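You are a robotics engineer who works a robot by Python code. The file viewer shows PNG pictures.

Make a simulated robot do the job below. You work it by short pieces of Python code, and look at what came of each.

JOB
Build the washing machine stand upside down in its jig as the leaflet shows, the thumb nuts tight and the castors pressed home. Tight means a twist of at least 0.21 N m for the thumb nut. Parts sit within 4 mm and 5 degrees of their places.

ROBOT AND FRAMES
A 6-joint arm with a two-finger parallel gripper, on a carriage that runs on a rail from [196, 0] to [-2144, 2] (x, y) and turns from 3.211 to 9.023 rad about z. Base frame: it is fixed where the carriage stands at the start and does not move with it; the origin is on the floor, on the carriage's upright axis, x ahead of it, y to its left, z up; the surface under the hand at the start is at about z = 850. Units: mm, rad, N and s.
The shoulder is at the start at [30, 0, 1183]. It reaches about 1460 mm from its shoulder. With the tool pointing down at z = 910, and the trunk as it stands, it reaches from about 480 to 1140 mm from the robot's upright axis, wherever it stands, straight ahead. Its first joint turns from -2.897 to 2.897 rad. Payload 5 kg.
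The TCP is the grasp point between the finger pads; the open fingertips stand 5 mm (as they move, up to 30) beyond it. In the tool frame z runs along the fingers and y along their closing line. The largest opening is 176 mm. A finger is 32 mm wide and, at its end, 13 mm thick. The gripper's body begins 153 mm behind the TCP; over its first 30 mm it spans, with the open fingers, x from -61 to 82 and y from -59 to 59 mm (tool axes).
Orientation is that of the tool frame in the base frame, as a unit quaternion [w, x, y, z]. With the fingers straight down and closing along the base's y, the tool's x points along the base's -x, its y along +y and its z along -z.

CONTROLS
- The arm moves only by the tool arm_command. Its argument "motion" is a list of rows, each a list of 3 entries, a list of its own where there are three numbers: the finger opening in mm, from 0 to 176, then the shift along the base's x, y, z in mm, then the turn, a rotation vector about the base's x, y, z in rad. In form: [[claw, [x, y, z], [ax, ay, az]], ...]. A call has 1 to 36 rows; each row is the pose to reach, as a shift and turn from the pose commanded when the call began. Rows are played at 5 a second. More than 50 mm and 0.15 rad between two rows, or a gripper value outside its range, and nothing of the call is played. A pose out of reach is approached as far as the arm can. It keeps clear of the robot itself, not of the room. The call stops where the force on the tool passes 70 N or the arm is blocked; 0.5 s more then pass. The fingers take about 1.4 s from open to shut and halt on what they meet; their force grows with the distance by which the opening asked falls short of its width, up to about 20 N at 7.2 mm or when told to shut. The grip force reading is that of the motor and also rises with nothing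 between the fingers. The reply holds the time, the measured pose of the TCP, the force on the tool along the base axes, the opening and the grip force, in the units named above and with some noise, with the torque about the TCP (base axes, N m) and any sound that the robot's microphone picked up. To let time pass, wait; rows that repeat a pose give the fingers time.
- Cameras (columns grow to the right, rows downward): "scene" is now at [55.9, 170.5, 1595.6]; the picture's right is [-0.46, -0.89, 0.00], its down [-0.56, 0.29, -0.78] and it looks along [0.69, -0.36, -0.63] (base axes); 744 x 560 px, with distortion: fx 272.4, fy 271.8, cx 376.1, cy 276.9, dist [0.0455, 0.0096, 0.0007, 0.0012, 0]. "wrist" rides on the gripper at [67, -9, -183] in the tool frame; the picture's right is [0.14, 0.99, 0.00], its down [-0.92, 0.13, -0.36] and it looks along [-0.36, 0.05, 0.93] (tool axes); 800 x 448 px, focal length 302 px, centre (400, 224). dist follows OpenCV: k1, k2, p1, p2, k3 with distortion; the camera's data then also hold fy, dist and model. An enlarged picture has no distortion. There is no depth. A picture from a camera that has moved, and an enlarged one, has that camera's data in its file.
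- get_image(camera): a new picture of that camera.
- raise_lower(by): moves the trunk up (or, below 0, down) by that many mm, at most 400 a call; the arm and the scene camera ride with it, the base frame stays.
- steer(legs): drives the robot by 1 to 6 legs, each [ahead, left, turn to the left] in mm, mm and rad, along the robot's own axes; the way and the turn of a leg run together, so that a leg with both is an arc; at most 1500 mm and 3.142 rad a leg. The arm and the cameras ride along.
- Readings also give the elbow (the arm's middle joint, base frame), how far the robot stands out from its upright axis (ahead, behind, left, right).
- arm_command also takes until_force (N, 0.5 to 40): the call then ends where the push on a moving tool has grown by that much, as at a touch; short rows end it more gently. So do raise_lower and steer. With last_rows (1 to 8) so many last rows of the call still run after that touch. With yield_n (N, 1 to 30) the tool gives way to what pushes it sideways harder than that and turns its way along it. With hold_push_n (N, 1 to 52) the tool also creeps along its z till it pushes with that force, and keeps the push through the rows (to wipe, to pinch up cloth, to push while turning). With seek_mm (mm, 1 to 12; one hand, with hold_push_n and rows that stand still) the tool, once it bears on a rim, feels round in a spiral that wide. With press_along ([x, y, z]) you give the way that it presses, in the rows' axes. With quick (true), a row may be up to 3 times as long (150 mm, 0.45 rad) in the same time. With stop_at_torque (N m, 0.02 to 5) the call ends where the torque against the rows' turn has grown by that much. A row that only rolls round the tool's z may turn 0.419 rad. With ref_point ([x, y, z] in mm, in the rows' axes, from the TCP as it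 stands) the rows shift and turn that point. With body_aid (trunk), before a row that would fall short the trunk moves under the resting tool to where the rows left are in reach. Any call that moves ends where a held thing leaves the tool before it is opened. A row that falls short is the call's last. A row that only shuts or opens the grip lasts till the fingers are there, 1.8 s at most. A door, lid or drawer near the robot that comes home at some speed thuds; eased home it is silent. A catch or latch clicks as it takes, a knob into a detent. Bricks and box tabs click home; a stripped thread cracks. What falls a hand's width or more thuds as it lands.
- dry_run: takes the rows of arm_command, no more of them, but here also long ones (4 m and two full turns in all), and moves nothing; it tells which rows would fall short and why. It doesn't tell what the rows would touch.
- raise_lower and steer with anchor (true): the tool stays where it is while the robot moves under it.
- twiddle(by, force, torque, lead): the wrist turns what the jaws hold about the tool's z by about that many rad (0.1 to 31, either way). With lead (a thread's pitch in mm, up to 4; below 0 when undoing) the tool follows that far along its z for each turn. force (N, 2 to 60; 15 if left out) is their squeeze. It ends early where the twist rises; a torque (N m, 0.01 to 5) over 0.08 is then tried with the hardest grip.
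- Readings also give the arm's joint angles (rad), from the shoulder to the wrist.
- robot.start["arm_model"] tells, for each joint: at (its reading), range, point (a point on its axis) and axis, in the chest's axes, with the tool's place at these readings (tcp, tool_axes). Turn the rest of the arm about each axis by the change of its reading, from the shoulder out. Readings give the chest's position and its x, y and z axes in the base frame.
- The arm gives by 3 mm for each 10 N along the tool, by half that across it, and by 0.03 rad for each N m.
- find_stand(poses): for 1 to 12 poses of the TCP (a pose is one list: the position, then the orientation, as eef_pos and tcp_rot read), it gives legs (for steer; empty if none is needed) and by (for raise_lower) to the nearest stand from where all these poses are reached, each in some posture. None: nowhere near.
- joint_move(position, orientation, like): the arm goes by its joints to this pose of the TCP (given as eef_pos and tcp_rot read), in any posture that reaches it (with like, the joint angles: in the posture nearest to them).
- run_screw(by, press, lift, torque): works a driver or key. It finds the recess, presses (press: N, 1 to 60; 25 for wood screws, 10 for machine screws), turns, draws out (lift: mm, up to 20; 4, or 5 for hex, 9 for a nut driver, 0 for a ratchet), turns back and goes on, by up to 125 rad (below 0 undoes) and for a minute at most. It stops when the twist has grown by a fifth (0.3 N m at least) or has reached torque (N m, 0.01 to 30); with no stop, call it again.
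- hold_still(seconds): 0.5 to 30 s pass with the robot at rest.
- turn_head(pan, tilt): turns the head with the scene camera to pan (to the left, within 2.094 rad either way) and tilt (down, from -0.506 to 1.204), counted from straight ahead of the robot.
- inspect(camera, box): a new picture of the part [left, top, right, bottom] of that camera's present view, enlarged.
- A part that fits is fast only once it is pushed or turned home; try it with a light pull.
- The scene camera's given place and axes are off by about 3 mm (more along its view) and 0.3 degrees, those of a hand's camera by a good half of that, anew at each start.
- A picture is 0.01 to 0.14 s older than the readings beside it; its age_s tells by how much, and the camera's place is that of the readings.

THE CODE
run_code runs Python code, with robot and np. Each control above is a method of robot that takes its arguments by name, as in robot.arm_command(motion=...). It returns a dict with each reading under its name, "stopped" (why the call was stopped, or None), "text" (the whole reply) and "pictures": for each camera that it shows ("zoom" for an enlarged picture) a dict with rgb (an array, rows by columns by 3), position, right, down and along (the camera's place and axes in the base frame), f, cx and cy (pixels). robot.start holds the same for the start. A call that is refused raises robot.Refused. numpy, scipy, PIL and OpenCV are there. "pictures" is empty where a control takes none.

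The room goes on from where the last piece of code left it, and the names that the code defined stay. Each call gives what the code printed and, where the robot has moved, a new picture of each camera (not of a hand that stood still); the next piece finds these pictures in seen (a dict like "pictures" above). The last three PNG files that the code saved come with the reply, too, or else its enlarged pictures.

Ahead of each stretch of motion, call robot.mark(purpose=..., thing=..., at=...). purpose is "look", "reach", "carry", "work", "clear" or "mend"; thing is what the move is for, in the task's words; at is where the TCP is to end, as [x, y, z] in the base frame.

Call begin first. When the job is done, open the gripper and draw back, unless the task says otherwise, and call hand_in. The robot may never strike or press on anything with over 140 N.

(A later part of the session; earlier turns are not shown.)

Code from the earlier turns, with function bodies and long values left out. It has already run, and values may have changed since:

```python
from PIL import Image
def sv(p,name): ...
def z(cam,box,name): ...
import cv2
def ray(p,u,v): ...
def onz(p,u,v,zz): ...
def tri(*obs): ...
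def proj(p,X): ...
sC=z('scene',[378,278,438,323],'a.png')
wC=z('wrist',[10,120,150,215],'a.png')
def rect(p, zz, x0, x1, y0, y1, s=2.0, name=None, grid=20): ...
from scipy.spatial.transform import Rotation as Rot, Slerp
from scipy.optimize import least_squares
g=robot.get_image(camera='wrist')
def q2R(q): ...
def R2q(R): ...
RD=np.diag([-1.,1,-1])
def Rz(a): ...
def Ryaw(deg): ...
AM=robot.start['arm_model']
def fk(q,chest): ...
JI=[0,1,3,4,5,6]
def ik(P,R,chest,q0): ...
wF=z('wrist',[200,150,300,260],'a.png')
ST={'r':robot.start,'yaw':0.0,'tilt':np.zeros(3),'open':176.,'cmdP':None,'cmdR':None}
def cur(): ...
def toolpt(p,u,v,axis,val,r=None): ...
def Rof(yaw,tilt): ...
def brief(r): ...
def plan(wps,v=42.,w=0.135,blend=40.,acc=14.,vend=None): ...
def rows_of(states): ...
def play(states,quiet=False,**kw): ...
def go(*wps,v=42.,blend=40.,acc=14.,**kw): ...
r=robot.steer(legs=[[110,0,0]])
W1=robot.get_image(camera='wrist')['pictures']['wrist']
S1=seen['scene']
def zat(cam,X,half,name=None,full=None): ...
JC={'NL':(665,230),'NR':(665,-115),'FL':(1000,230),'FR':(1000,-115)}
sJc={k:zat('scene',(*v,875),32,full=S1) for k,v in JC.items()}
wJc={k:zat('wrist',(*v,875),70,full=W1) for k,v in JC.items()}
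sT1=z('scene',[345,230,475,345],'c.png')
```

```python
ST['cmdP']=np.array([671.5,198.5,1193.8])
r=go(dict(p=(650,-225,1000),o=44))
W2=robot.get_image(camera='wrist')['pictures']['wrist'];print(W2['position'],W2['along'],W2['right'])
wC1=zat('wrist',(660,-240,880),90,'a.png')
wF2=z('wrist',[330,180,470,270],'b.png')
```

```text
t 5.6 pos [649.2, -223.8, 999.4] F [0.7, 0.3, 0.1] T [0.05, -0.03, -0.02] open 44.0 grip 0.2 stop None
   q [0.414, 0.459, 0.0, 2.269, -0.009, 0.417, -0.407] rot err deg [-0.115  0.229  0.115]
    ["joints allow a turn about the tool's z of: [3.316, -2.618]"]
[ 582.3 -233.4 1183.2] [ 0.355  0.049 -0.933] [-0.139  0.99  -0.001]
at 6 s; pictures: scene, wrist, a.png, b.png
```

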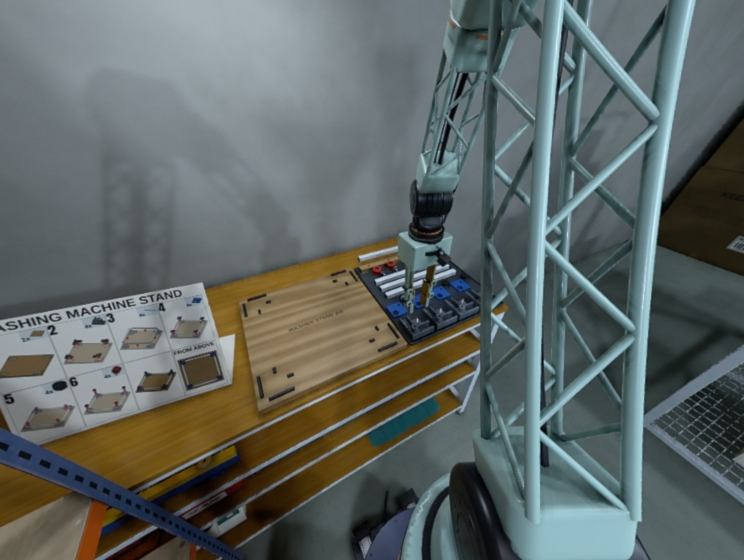

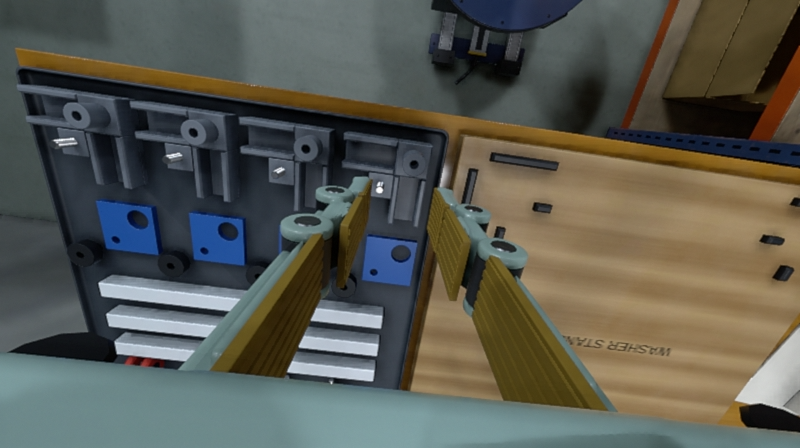

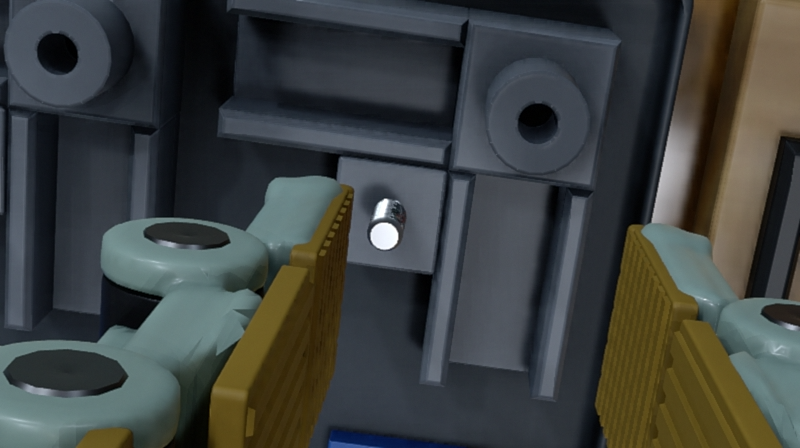

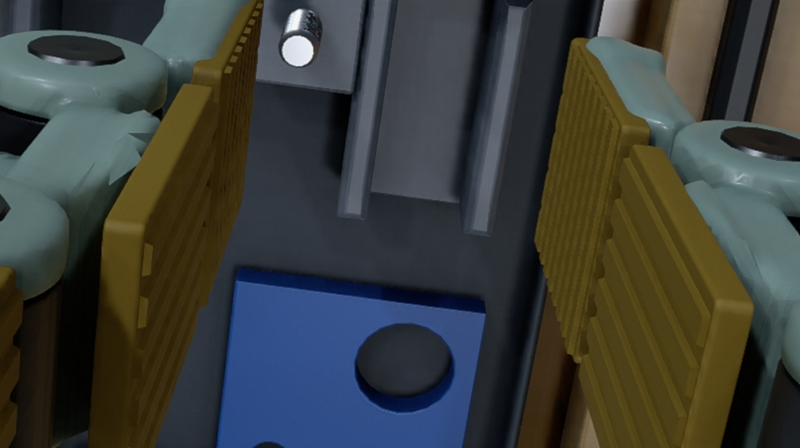

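```python
print('tips',toolpt(wF2,571,41,0,16),toolpt(wF2,536,243,0,-16),toolpt(wF2,262,3,0,16))
print('tips by y',toolpt(wF2,571,41,1,22),toolpt(wF2,536,243,1,22),toolpt(wF2,622,122,1,22),toolpt(wF2,575,362,1,22))
print('boss1',*tri((wC1,538,122),(wC,618,183),(sC,240,343),(sT1,396,471)))
print('boss1 w',*tri((wC1,538,122),(wC,618,183)))
print('boss1 s',*tri((wC1,538,122),(sC,240,343)))
print('boss2',*tri((wC1,58,53),(wC,299,140),(sC,528,233)))
print('stud1',*tri((wC1,384,235),(wC,548,254),(sC,273,253)))
print('block corner top',*tri((wC1,619,40),(wC,716,130),(sC,215,447)))
print('stud block corner',*tri((wC1,432,275),(wC,638,285),(sC,217,289)))
print('plate big hole',*tri((wF2,405,367),(sC,42,209)))
wA=zat('wrist',(690,-400,880),130,'a.png')
wN=zat('wrist',(665,-115,875),65,'b.png')
sv(wJc['NR'],'c.png')
```

```text
tips [16.    22.737 31.402] [-16.     22.96   30.737] [ 16.    -22.628  29.14 ]
tips by y [17.168 22.    26.541] [-13.551  22.     24.465] [ 20.393  22.    -21.945] [ -9.658  22.    -22.607]
boss1 [ 629.494 -213.123  906.942] [1.7, 1.2, 0.8, 1.3]
boss1 w [ 629.112 -213.988  904.254] [0.5, 0.5]
boss1 s [ 628.938 -213.38   907.412] [1.2, 1.2]
boss2 [ 628.568 -311.392  907.872] [1.1, 0.7, 0.8]
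stud1 [ 657.634 -241.909  904.932] [1.3, 0.9, 1.6]
block corner top [ 613.088 -196.653  884.972] [1.8, 1.9, 2.4]
stud block corner [ 670.998 -231.036  884.265] [0.9, 0.4, 0.8]
plate big hole [ 739.848 -209.717  869.015] [1.6, 1.6]
at 6 s; pictures: a.png, b.png, c.png
```

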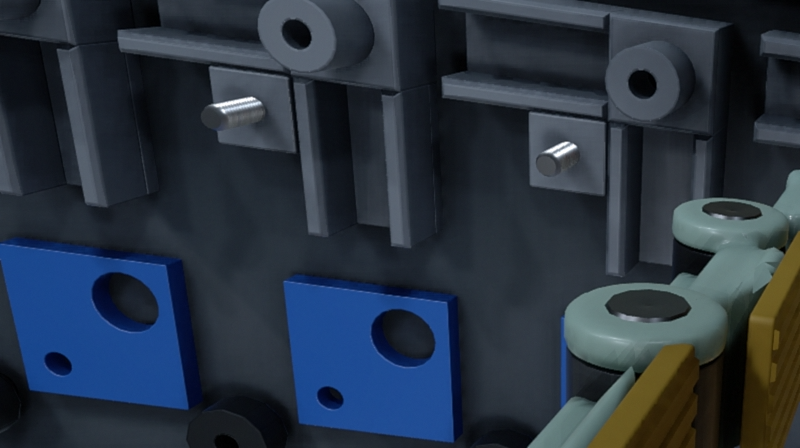

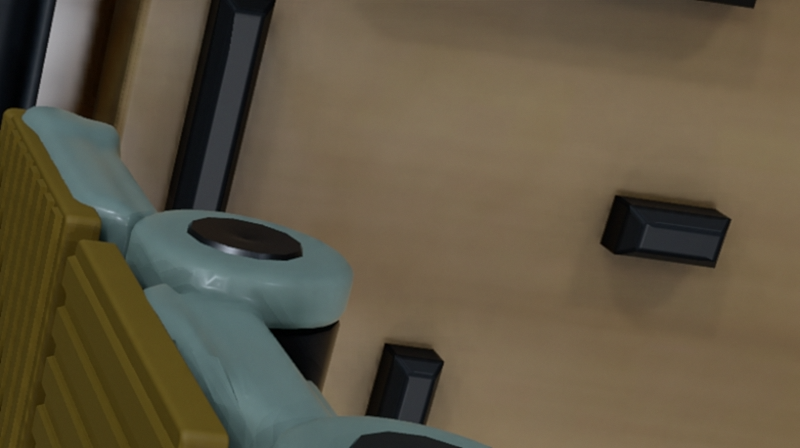

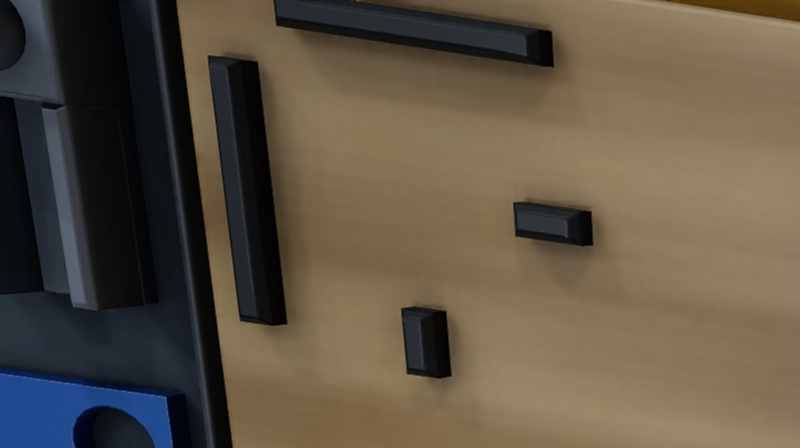

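```python
wB=zat('wrist',(640,-420,890),130,None)
sv(wB,'c.png')
rect(wC1,882,600,710,-300,-180,7,'a.png',grid=10);
wN2=zat('wrist',(655,-115,875),95,None)
rect(wN2,872,590,720,-180,-50,6,'b.png',grid=10);
for zz in (900,903,906):
    print(zz,onz(wC1,538,122,zz),onz(wC1,58,53,zz),onz(wA,643,83,zz),onz(wA,296,33,zz))
for zz in (860,863,866):
    print(zz,onz(wF2,405,367,zz),onz(wA,403,338,zz),onz(wA,125,302,zz),onz(wA,330,398,zz),onz(wA,58,363,zz))
```

```text
900 [ 629.311 -213.76   900.   ] [ 629.044 -314.317  900.   ] [ 628.777 -314.253  900.   ] [ 628.479 -415.28   900.   ]
903 [ 628.813 -213.968  903.   ] [ 628.548 -313.46   903.   ] [ 628.285 -313.396  903.   ] [ 627.99  -413.353  903.   ]
906 [ 628.315 -214.177  906.   ] [ 628.053 -312.603  906.   ] [ 627.793 -312.54   906.   ] [ 627.501 -411.427  906.   ]
860 [ 742.788 -210.02   860.   ] [ 742.316 -412.598  860.   ] [ 741.939 -513.914  860.   ] [ 771.783 -442.148  860.   ] [ 771.07  -543.417  860.   ]
863 [ 741.298 -210.237  863.   ] [ 740.831 -410.934  863.   ] [ 740.457 -511.31   863.   ] [ 770.024 -440.21   863.   ] [ 769.318 -540.54   863.   ]
866 [ 739.809 -210.454  866.   ] [ 739.346 -409.271  866.   ] [ 738.975 -508.707  866.   ] [ 768.265 -438.273  866.   ] [ 767.566 -537.662  866.   ]
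at 6 s; pictures: c.png, a.png, b.png
```

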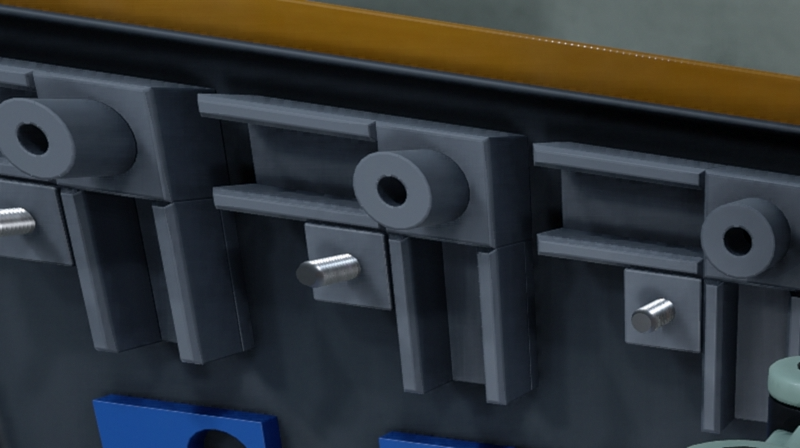

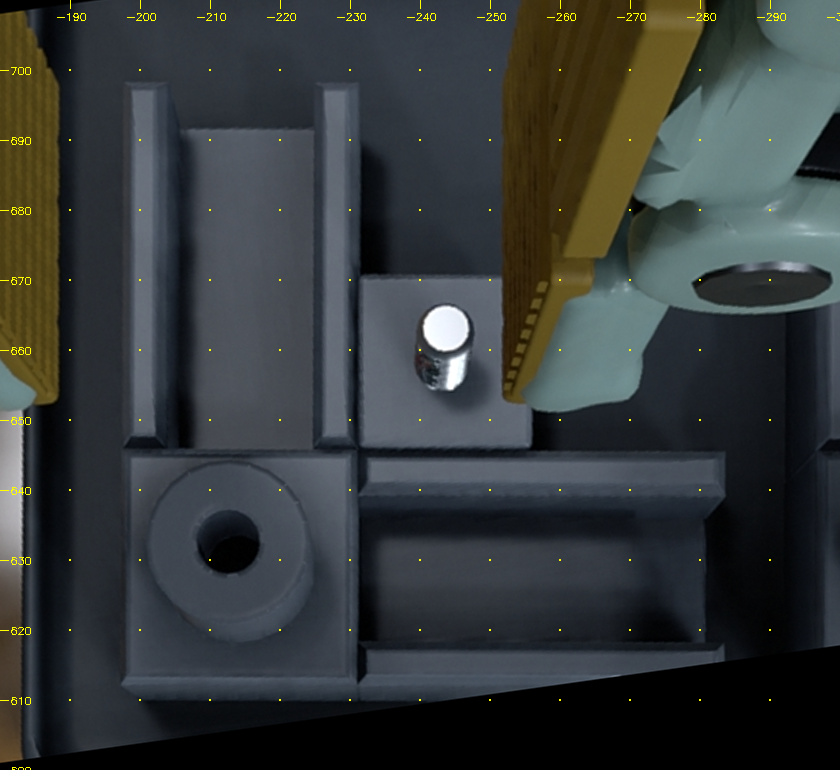

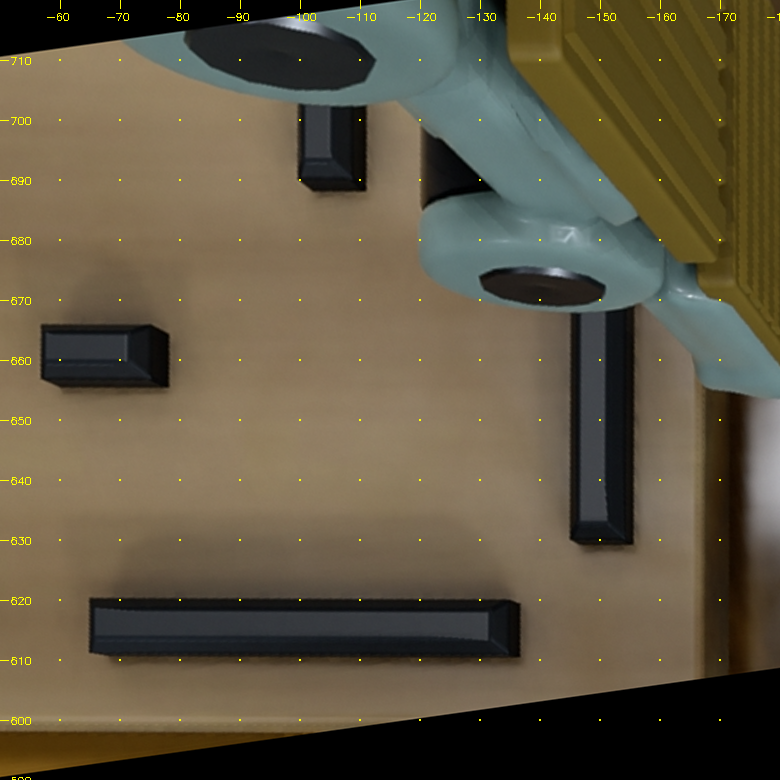

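```python
def stops(p,zz,cx,cy,s=4):
    x0,x1,y0,y1=cx-70,cx+70,cy-70,cy+70
    im=rect(p,zz,x0,x1,y0,y1,s,grid=0).astype(float)
    m=((im[...,0]-im[...,2])<12)&(im.sum(2)<260)&(im.sum(2)>0)
    m=cv2.morphologyEx(m.astype(np.uint8),cv2.MORPH_OPEN,np.ones((3,3)))
    n,lab,st,ce=cv2.connectedComponentsWithStats(m)
    out=[]
    for i in range(1,n):
        l,t,w,h,a=st[i]
        if 100<a/s/s<1100: out.append((round(x1-(t+h)/s,1),round(x1-t/s,1),round(y1-(l+w)/s,1),round(y1-l/s,1)))
    return sorted(out)
for zz in (870,874):
    print('z',zz)
    print(' W2 NR',stops(wN2,zz,665,-110))
    for k,v in JC.items():
        print(' W1',k,stops(wJc[k],zz,*v))
        print(' S1',k,stops(sJc[k],zz,*v))
ims=[rect(wJc[k],872,v[0]-75,v[0]+75,v[1]-75,v[1]+75,3,grid=20) for k,v in JC.items()]
Image.fromarray(np.vstack([np.hstack(ims[2:]),np.hstack(ims[:2])])).save('a.png')
```

```text
z 870
 W2 NR [(np.float64(610.8), np.float64(620.5), np.float64(-136.0), np.float64(-64.0)), (np.float64(629.5), np.float64(669.5), np.float64(-155.0), np.float64(-144.5)), (np.float64(656.0), np.float64(666.2), np.float64(-77.0), np.float64(-56.0)), (np.float64(689.0), np.float64(703.5), np.float64(-110.0), np.float64(-99.0)), (np.float64(699.2), np.float64(723.2), np.float64(-143.2), np.float64(-123.8)), (np.float64(705.8), np.float64(717.8), np.float64(-111.8), np.float64(-79.8))]
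 W1 NL [(np.float64(610.2), np.float64(619.5), np.float64(190.2), np.float64(259.5)), (np.float64(629.2), np.float64(698.8), np.float64(269.0), np.float64(278.5)), (np.float64(655.2), np.float64(664.5), np.float64(182.0), np.float64(200.0)), (np.float64(688.0), np.float64(707.0), np.float64(224.0), np.float64(233.2))]
 S1 NL [(np.float64(618.0), np.float64(630.8), np.float64(188.2), np.float64(257.5)), (np.float64(636.8), np.float64(710.0), np.float64(266.8), np.float64(276.5)), (np.float64(662.8), np.float64(676.0), np.float64(180.2), np.float64(198.5)), (np.float64(695.5), np.float64(718.2), np.float64(222.2), np.float64(231.8))]
 W1 NR [(np.float64(609.2), np.float64(618.8), np.float64(-146.2), np.float64(-73.8)), (np.float64(628.5), np.float64(698.0), np.float64(-165.8), np.float64(-152.8)), (np.float64(654.8), np.float64(664.0), np.float64(-86.8), np.float64(-65.8)), (np.float64(687.5), np.float64(706.2), np.float64(-120.2), np.float64(-108.0))]
 S1 NR [(np.float64(618.5), np.float64(631.2), np.float64(-145.2), np.float64(-74.5)), (np.float64(637.5), np.float64(710.5), np.float64(-164.0), np.float64(-152.5)), (np.float64(663.2), np.float64(676.2), np.float64(-86.0), np.float64(-66.5)), (np.float64(696.0), np.float64(718.5), np.float64(-119.0), np.float64(-108.0))]
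 W1 FL [(np.float64(953.5), np.float64(975.2), np.float64(223.5), np.float64(232.5)), (np.float64(961.5), np.float64(1035.0), np.float64(268.2), np.float64(277.5)), (np.float64(995.2), np.float64(1008.8), np.float64(181.2), np.float64(199.2)), (np.float64(1040.2), np.float64(1054.5), np.float64(189.5), np.float64(258.5))]
 S1 FL [(np.float64(960.5), np.float64(986.2), np.float64(223.0), np.float64(232.2)), (np.float64(968.8), np.float64(1045.8), np.float64(267.8), np.float64(277.5)), (np.float64(1002.5), np.float64(1019.5), np.float64(181.2), np.float64(199.5))]
 W1 FR [(np.float64(953.2), np.float64(975.2), np.float64(-120.8), np.float64(-108.5)), (np.float64(961.5), np.float64(1035.0), np.float64(-166.5), np.float64(-153.5)), (np.float64(973.5), np.float64(1051.2), np.float64(-185.0), np.float64(-173.5)), (np.float64(995.2), np.float64(1008.8), np.float64(-87.5), np.float64(-66.8)), (np.float64(1040.0), np.float64(1054.5), np.float64(-147.2), np.float64(-75.0))]
 S1 FR [(np.float64(961.0), np.float64(986.5), np.float64(-118.2), np.float64(-107.5)), (np.float64(969.0), np.float64(1046.0), np.float64(-163.2), np.float64(-152.0)), (np.float64(1002.8), np.float64(1019.8), np.float64(-85.2), np.float64(-65.8))]
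z 874
 W2 NR [(np.float64(610.2), np.float64(620.0), np.float64(-137.2), np.float64(-66.2)), (np.float64(629.0), np.float64(668.5), np.float64(-156.0), np.float64(-145.8)), (np.float64(655.2), np.float64(665.2), np.float64(-79.0), np.float64(-58.2)), (np.float64(687.5), np.float64(702.0), np.float64(-111.5), np.float64(-100.8)), (np.float64(697.8), np.float64(721.5), np.float64(-144.5), np.float64(-125.2)), (np.float64(704.0), np.float64(716.0), np.float64(-113.5), np.float64(-81.5))]
 W1 NL [(np.float64(610.2), np.float64(619.5), np.float64(190.2), np.float64(258.8)), (np.float64(629.0), np.float64(698.0), np.float64(268.2), np.float64(277.8)), (np.float64(654.8), np.float64(664.0), np.float64(182.0), np.float64(200.0)), (np.float64(687.5), np.float64(706.2), np.float64(223.8), np.float64(233.0))]
 S1 NL [(np.float64(615.5), np.float64(628.2), np.float64(188.0), np.float64(257.0)), (np.float64(634.2), np.float64(707.0), np.float64(266.2), np.float64(276.0)), (np.float64(660.0), np.float64(673.0), np.float64(180.2), np.float64(198.2)), (np.float64(692.5), np.float64(715.0), np.float64(222.0), np.float64(231.2))]
 W1 NR [(np.float64(609.2), np.float64(618.5), np.float64(-143.8), np.float64(-71.8)), (np.float64(628.2), np.float64(697.2), np.float64(-163.0), np.float64(-150.0)), (np.float64(654.2), np.float64(663.5), np.float64(-84.5), np.float64(-63.8)), (np.float64(686.8), np.float64(705.5), np.float64(-117.8), np.float64(-105.5))]
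 S1 NR [(np.float64(616.0), np.float64(628.8), np.float64(-143.5), np.float64(-73.0)), (np.float64(634.8), np.float64(707.2), np.float64(-162.2), np.float64(-150.8)), (np.float64(660.5), np.float64(673.5), np.float64(-84.8), np.float64(-65.0)), (np.float64(693.0), np.float64(715.5), np.float64(-117.2), np.float64(-106.5))]
 W1 FL [(np.float64(950.8), np.float64(972.5), np.float64(223.2), np.float64(232.2)), (np.float64(958.8), np.float64(1031.8), np.float64(267.5), np.float64(277.0)), (np.float64(992.2), np.float64(1005.8), np.float64(181.2), np.float64(199.2)), (np.float64(1036.8), np.float64(1050.8), np.float64(189.5), np.float64(257.8))]
 S1 FL [(np.float64(956.2), np.float64(981.8), np.float64(222.8), np.float64(232.0)), (np.float64(964.2), np.float64(1040.8), np.float64(267.2), np.float64(276.8)), (np.float64(997.8), np.float64(1014.8), np.float64(181.2), np.float64(199.2))]
 W1 FR [(np.float64(950.5), np.float64(972.2), np.float64(-118.2), np.float64(-106.2)), (np.float64(958.8), np.float64(1031.8), np.float64(-163.5), np.float64(-151.0)), (np.float64(970.5), np.float64(1047.8), np.float64(-185.0), np.float64(-170.5)), (np.float64(992.2), np.float64(1005.5), np.float64(-85.2), np.float64(-64.8)), (np.float64(1036.5), np.float64(1050.8), np.float64(-144.5), np.float64(-72.8))]
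 S1 FR [(np.float64(956.8), np.float64(982.0), np.float64(-116.8), np.float64(-106.0)), (np.float64(964.8), np.float64(1041.0), np.float64(-161.5), np.float64(-150.2)), (np.float64(998.2), np.float64(1015.0), np.float64(-83.8), np.float64(-64.2))]
at 6 s; pictures: a.png
```

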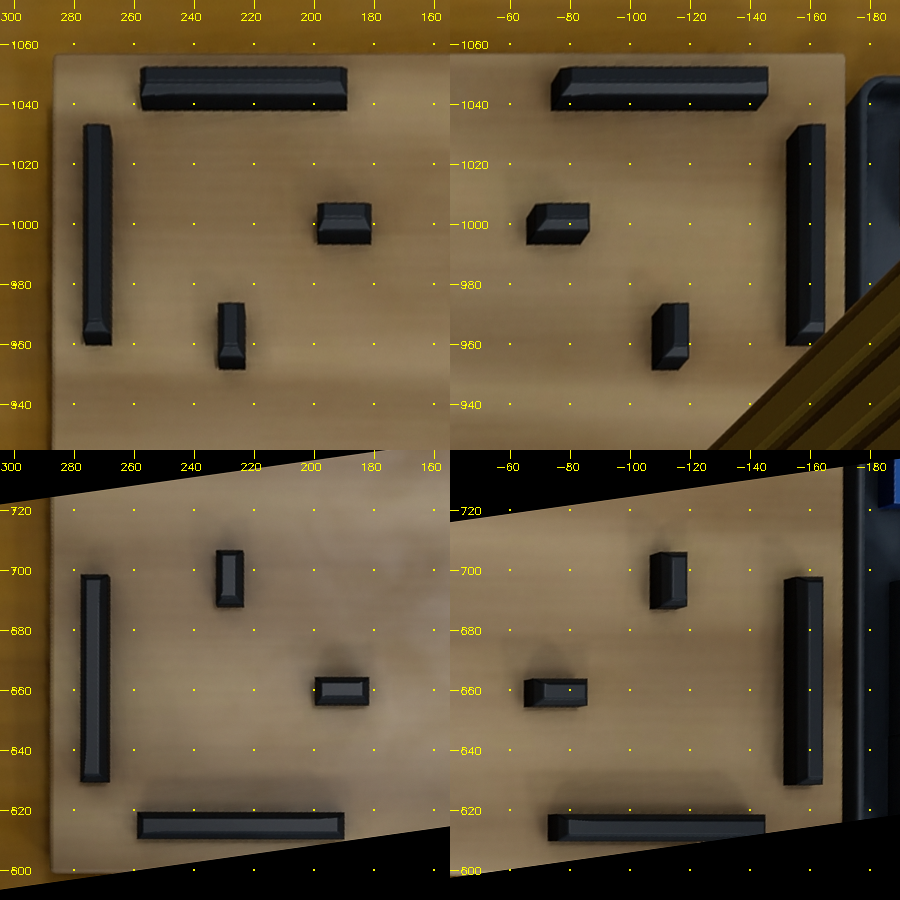

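```python
SEAT={'NL':np.array([637.3,250.]),'NR':np.array([637.,-130.]),'FL':np.array([1017.3,249.5]),'FR':np.array([1017.,-130.5])}
robot.mark(purpose='reach',thing='corner piece 1',at=[629,-214,918])
r=go(dict(p=(629,-214.5,950),b=25),dict(p=(629,-214.5,918),v=16))
def wpic(): return robot.get_image(camera='wrist')['pictures']['wrist']
W3=wpic();print(W3['position'],W3['along'],W3['right'])
w3=z('wrist',[310,160,490,300],'a.png')
s3=zat('scene',(640,-225,900),32,'b.png')
```

```text
t 7.0 pos [629.3, -213.8, 918.0] F [0.1, -0.1, 0.1] T [-0.02, -0.01, -0.01] open 44.0 grip 0.1 stop None
   q [0.41, 0.581, 0.0, 2.351, -0.016, 0.213, -0.394] rot err deg [-0.115  0.229  0.115]
    ["joints allow a turn about the tool's z of: [3.316, -2.618]"]
[ 562.  -222.3 1101.1] [ 0.354  0.049 -0.934] [-0.139  0.99  -0.001]
at 7 s; pictures: scene, wrist, a.png, b.png
```

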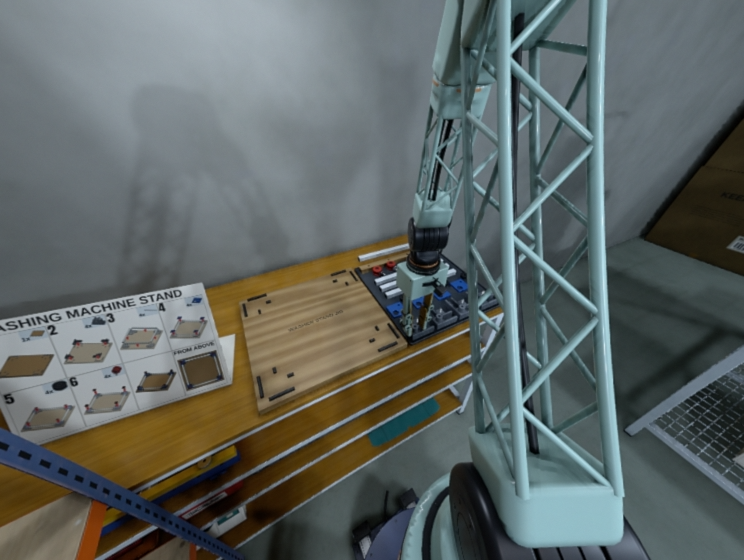

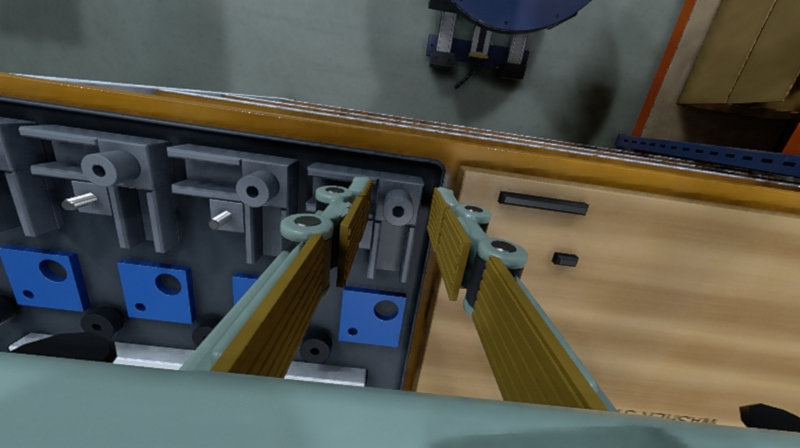

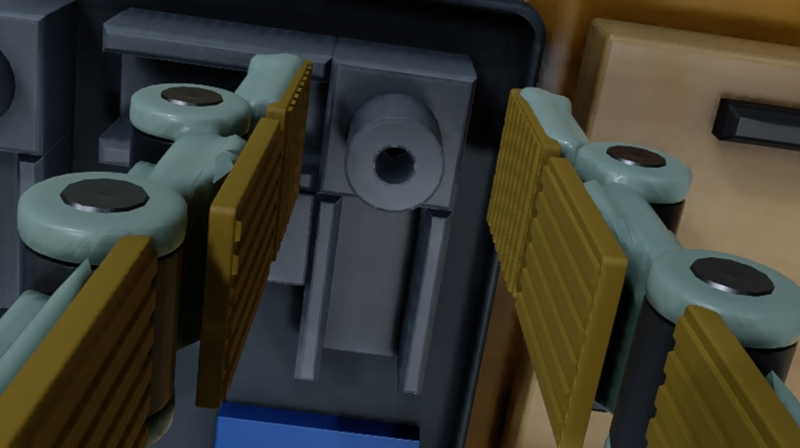

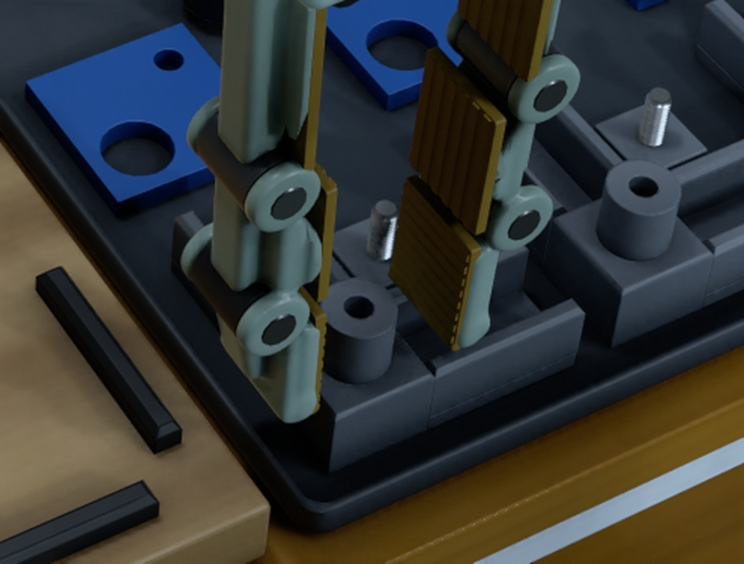

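```python
print('boss',onz(w3,394,164,903),*tri((w3,394,164),(s3,359,306)))
print('tipR(-y)',*tri((w3,312,62),(s3,455,349)))
print('tipL(+y)',*tri((w3,511,90),(s3,319,408)))
print('block corner',*tri((w3,476,78),(s3,331,412)))
print('block bottom', onz(s3,331,470,857), onz(s3,331,412,883))
print('jig corner',*tri((w3,592,22),(s3,270,505)))
print('pad base R',*tri((w3,281,106),(s3,478,250)))
```

```text
boss [ 627.893 -214.585  903.   ] [ 628.05  -213.765  908.367] [2.1, 2.1]
tipR(-y) [ 609.988 -234.039  899.141] [1.2, 1.2]
tipL(+y) [ 611.423 -190.487  895.912] [1.7, 1.7]
block corner [ 612.442 -197.011  888.514] [2.8, 2.8]
block bottom [ 617.745 -200.718  857.   ] [ 618.67  -198.733  883.   ]
jig corner [ 599.126 -170.645  877.444] [4.0, 4.0]
pad base R [ 609.071 -235.865  940.047] [1.4, 1.4]
at 7 s; pictures: none, as the robot has not moved
```

```python
def st(): return np.r_[ST['cmdP'] if ST['cmdP'] is not None else cur()[0],ST['yaw'],ST['tilt'],ST['open']]
def grip(o,pre=None,**kw):
    """optional short way (list of wps), then a row that only works the fingers"""
    S=list(plan(pre,v=16)) if pre else []
    s=(S[-1] if S else st()).copy(); s[7]=o; S.append(s)
    return play(S,**kw)
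r=grip(0,pre=[dict(p=(628.5,-214.5,914),o=34)])
wg=z('wrist',[310,160,490,300],'a.png')
if 17<r['opening']<26:
    robot.mark(purpose='carry',thing='corner piece 1',at=[637.3,250,933])
    r=go(dict(d=(0,0,66),b=30,v=30),dict(p=(637.3,250,980),b=30),dict(p=(637.3,250,950),v=20))
    wh=z('wrist',[290,140,510,310],'b.png'); sh=zat('scene',(660,230,900),40,'c.png')
```

```text
t 7.7 pos [628.1, -213.3, 912.6] F [-0.7, 2.1, 1.2] T [-0.03, 0.0, -0.01] open 22.0 grip 19.5 stop None
   q [0.41, 0.588, 0.0, 2.353, -0.017, 0.204, -0.393] rot err deg [-0.115  0.229  0.229]
    ["joints allow a turn about the tool's z of: [3.316, -2.618]"]
t 11.4 pos [637.2, 250.1, 950.7] F [-0.6, 0.5, 0.0] T [-0.02, -0.03, -0.01] open 22.0 grip 19.7 stop None
   q [-0.463, 0.541, 0.0, 2.292, 0.003, 0.314, 0.457] rot err deg [0.    0.229 0.115]
    ["joints allow a turn about the tool's z of: [2.443, -3.491]"]
at 11 s; pictures: scene, wrist, a.png, b.png, c.png
```

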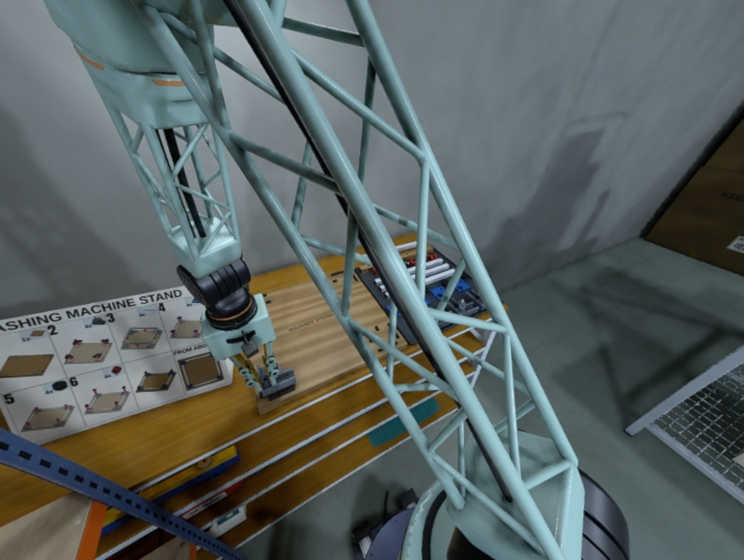

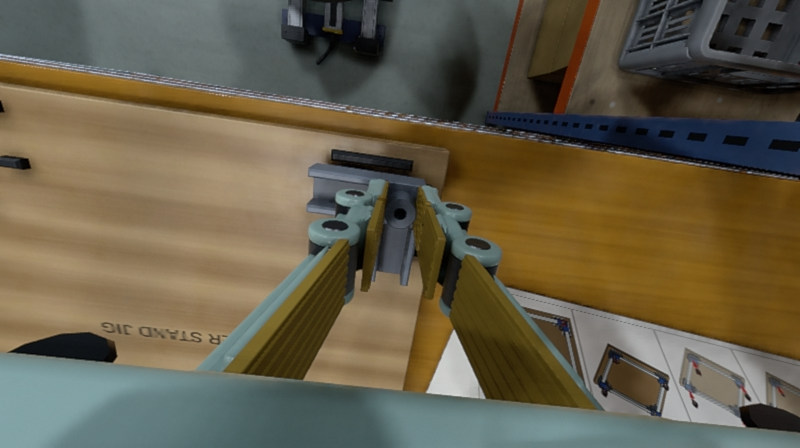

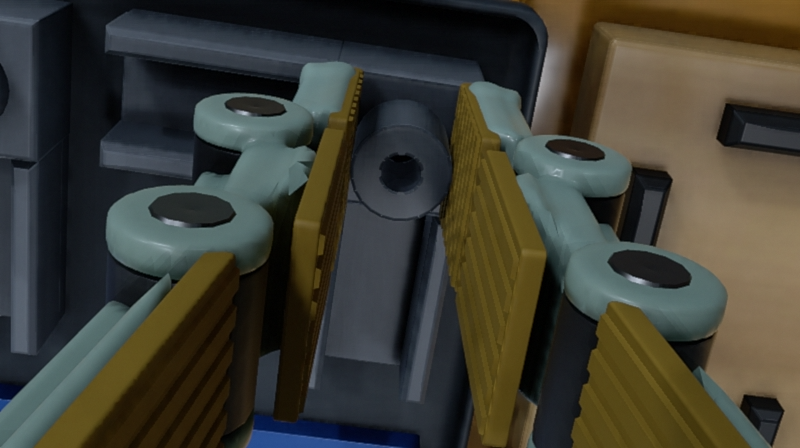

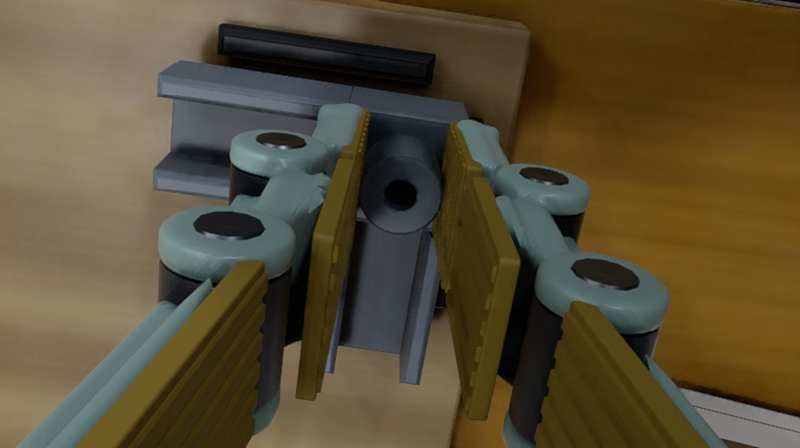

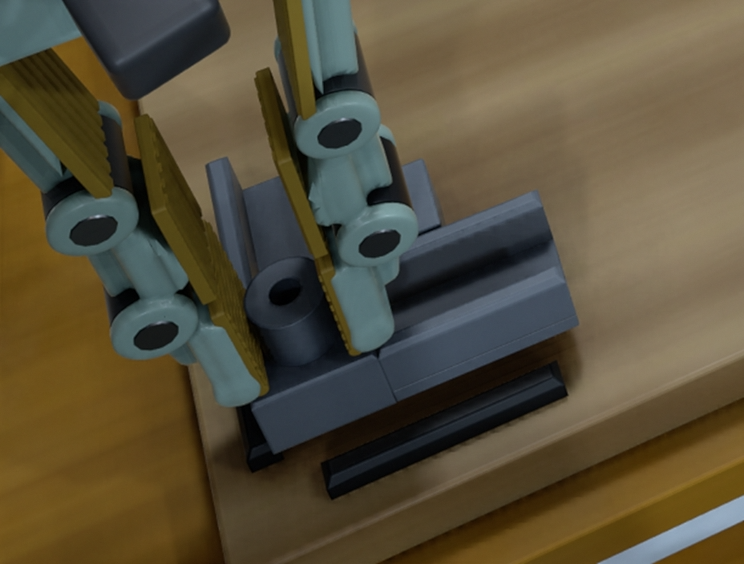

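```python
print('wrist: stop outer base',onz(wh,220,23,876),onz(wh,436,53,876))
print('wrist: piece bottom edge',onz(wh,181,61,893),onz(wh,462,102,893),'boss',onz(wh,400,195,939))
print('wrist: wall ends',onz(wh,158,95,919),onz(wh,153,189,919),onz(wh,410,383,919))
print('scene: stop outer base',onz(sh,332,498,876),onz(sh,568,393,876),' left stop end',onz(sh,251,471,876))
print('scene: piece bottom',onz(sh,275,454,893),onz(sh,579,325,893),'boss',onz(sh,285,290,939))
print(tri((wh,181,61),(sh,579,325)),tri((wh,220,23),(sh,568,393)),tri((wh,400,195),(sh,285,290)))
```

```text
wrist: stop outer base [610.948 188.354 876.   ] [610.72  257.354 876.   ]
wrist: piece bottom edge [621.137 180.86  893.   ] [621.683 266.39  893.   ] boss [638.286 249.591 939.   ]
wrist: wall ends [625.864 181.488 919.   ] [653.129 180.925 919.   ] [706.26  262.313 919.   ]
scene: stop outer base [614.634 255.791 876.   ] [615.01  187.914 876.   ]  left stop end [633.466 274.926 876.   ]
scene: piece bottom [624.374 265.6   893.   ] [623.787 179.205 893.   ] boss [641.655 248.471 939.   ]
(array([621.362, 180.257, 895.348]), [1.3, 1.3]) (array([610.453, 188.669, 882.327]), [1.0, 1.0]) (array([635.715, 248.368, 946.944]), [0.9, 0.9])
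at 11 s; pictures: none, as the robot has not moved
```

```python
r=go(dict(p=(637.3,248.8,943),yaw=0.6,b=3),dict(p=(637.3,248.8,927)),v=4,until_force=6)
wh=z('wrist',[290,140,510,310],'b.png'); sh=zat('scene',(660,230,900),40,'c.png')
```

```text
t 13.1 pos [636.2, 250.0, 934.0] F [0.3, 0.8, 0.1] T [0.05, 0.01, 0.04] open 22.0 grip 19.7 stop stopped in row 6: the force on the tool changed by as much as was asked; the commanded pose now lies on the row's line, as far along as the tool got
   q [-0.461, 0.567, 0.0, 2.297, 0.007, 0.283, 0.443] rot err deg [0.113 0.23  0.088]
    ["joints allow a turn about the tool's z of: [2.443, -3.491]", "stopped in row 6: the force on the tool changed by as much as was asked; the commanded pose now lies on the row's line, as far along as the tool got"]
at 13 s; pictures: scene, wrist, b.png, c.png
```

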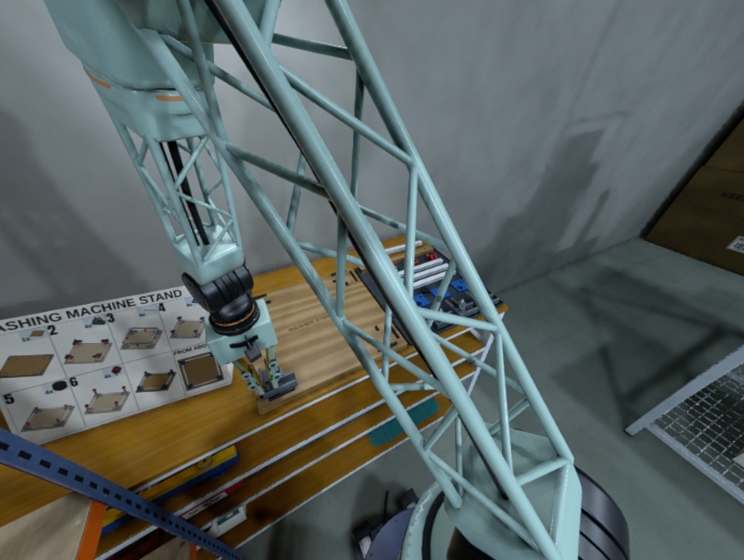

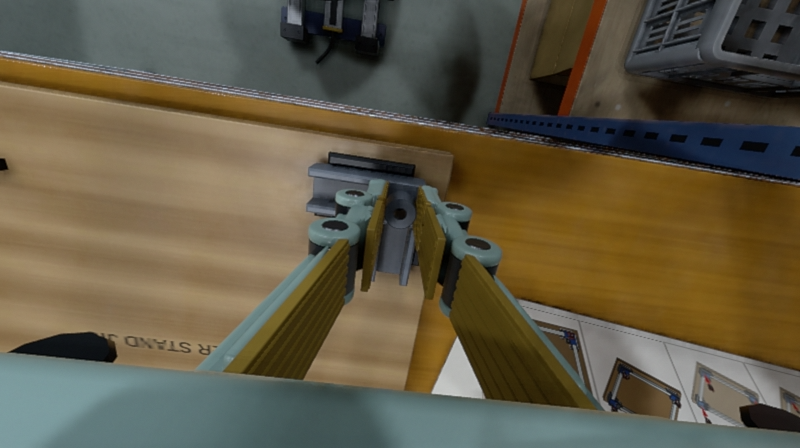

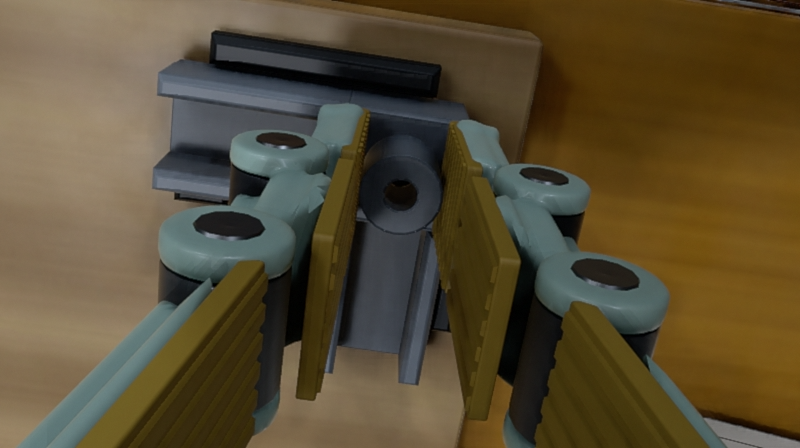

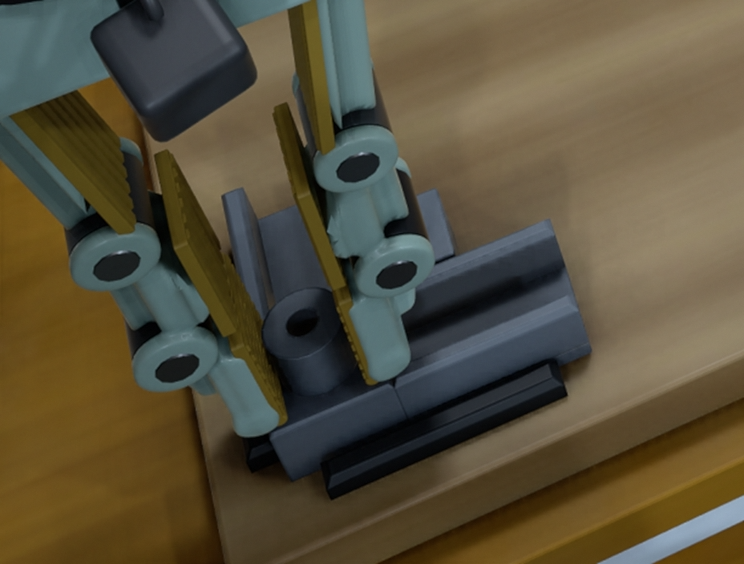

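```python
def fixcmd(xy):
    ST['cmdP']=np.array([xy[0],xy[1],ST['r']['eef_pos'][2]],float)
def release_go(o,*wps,**kw):
    s=st();s[7]=o;o0=ST['open'];ST['open']=o
    S=[s]+list(plan(list(wps),**kw));ST['open']=o0
    return play(S)
fixcmd((637.3,248.8))
robot.mark(purpose='reach',thing='corner piece 2',at=[628.5,-314,914])
r=release_go(42,dict(d=(0,0,42),b=20,v=30),dict(p=(628.5,-314,975),yaw=0,b=30),dict(p=(628.5,-314,914),v=18))
w3=z('wrist',[310,160,490,300],'a.png')
s3=zat('scene',(660,230,900),40,'b.png')
print(w3['position'])
```

```text
t 17.8 pos [628.0, -313.2, 912.6] F [0.0, -0.4, -0.5] T [0.01, -0.01, 0.0] open 42.0 grip 0.1 stop None
   q [0.569, 0.616, 0.0, 2.251, -0.014, 0.278, -0.557] rot err deg [0.    0.344 0.115]
    ["joints allow a turn about the tool's z of: [3.491, -2.443]"]
[ 561.9 -322.8 1096.7]
at 18 s; pictures: scene, wrist, a.png, b.png
```

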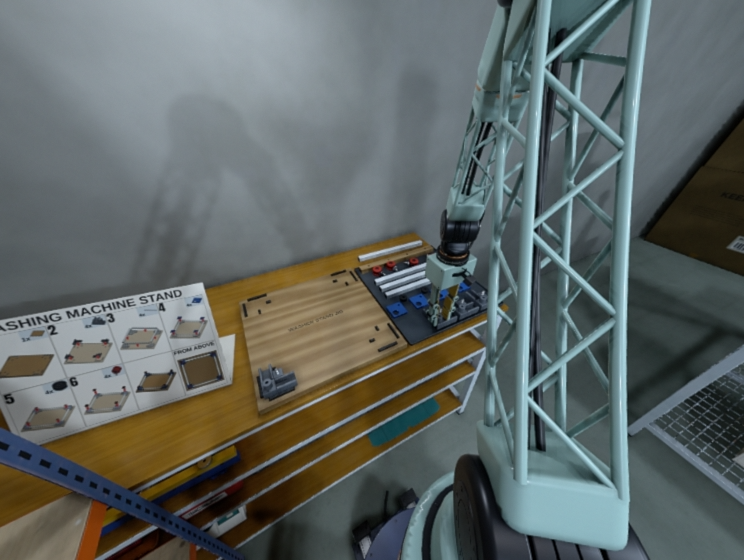

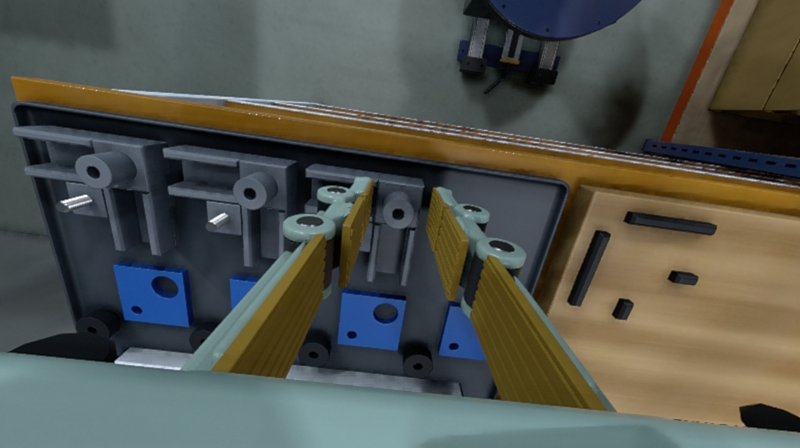

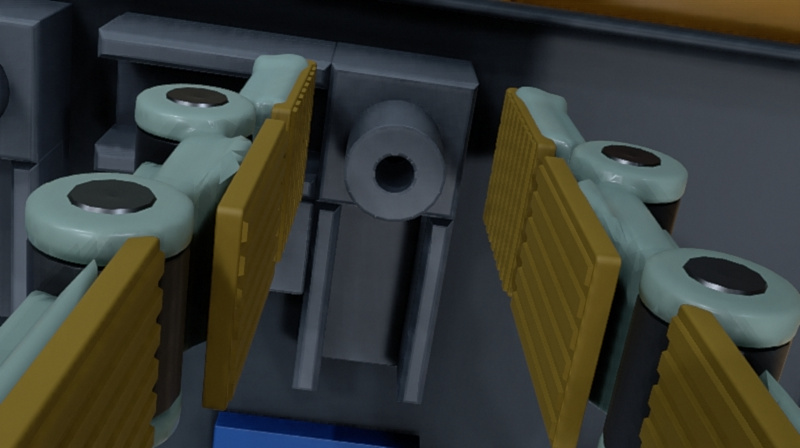

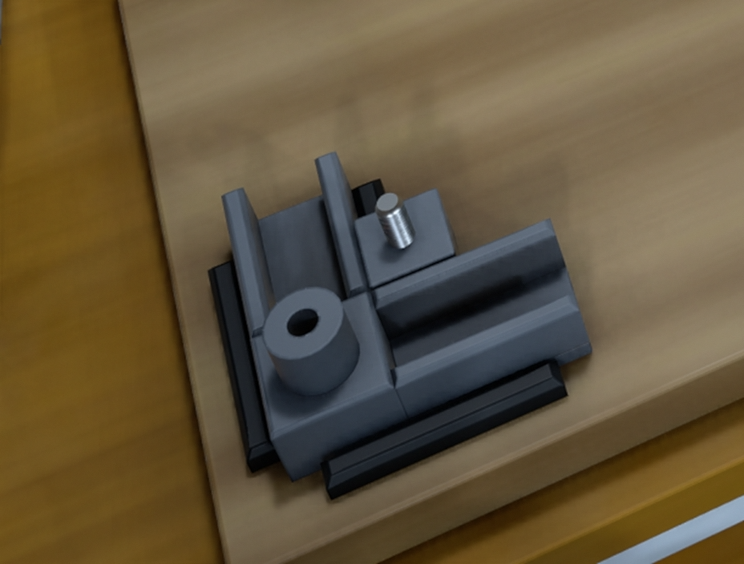

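```python
r=grip(0)
if 17<r['opening']<26:
    robot.mark(purpose='carry',thing='corner piece 2',at=[637,-130,933])
    r=go(dict(d=(0,0,64),b=20,v=30),dict(p=(637,-130.5,978),yaw=90.3,b=20),dict(p=(637,-130.5,950),v=20))
    wh=z('wrist',[330,140,550,310],'b.png'); sh=zat('scene',(660,-110,900),34,'c.png')
```

```text
t 18.6 pos [628.0, -313.1, 912.6] F [-1.0, -0.4, -0.3] T [-0.02, 0.0, -0.03] open 22.1 grip 19.2 stop None
   q [0.569, 0.614, 0.0, 2.253, -0.014, 0.276, -0.559] rot err deg [0.    0.229 0.115]
    ['mean force: [-0.13, -0.13, 0.22]', "joints allow a turn about the tool's z of: [3.491, -2.443]"]
t 22.3 pos [634.9, -129.3, 951.8] F [-0.4, 0.6, 0.0] T [-0.06, -0.04, -0.03] open 22.1 grip 20.2 stop None
   q [0.258, 0.508, 0.0, 2.386, 0.009, 0.25, -1.843] rot err deg [0.    0.    0.024]
    ["joints allow a turn about the tool's z of: [4.887, -1.222]"]
at 22 s; pictures: scene, wrist, b.png, c.png
```

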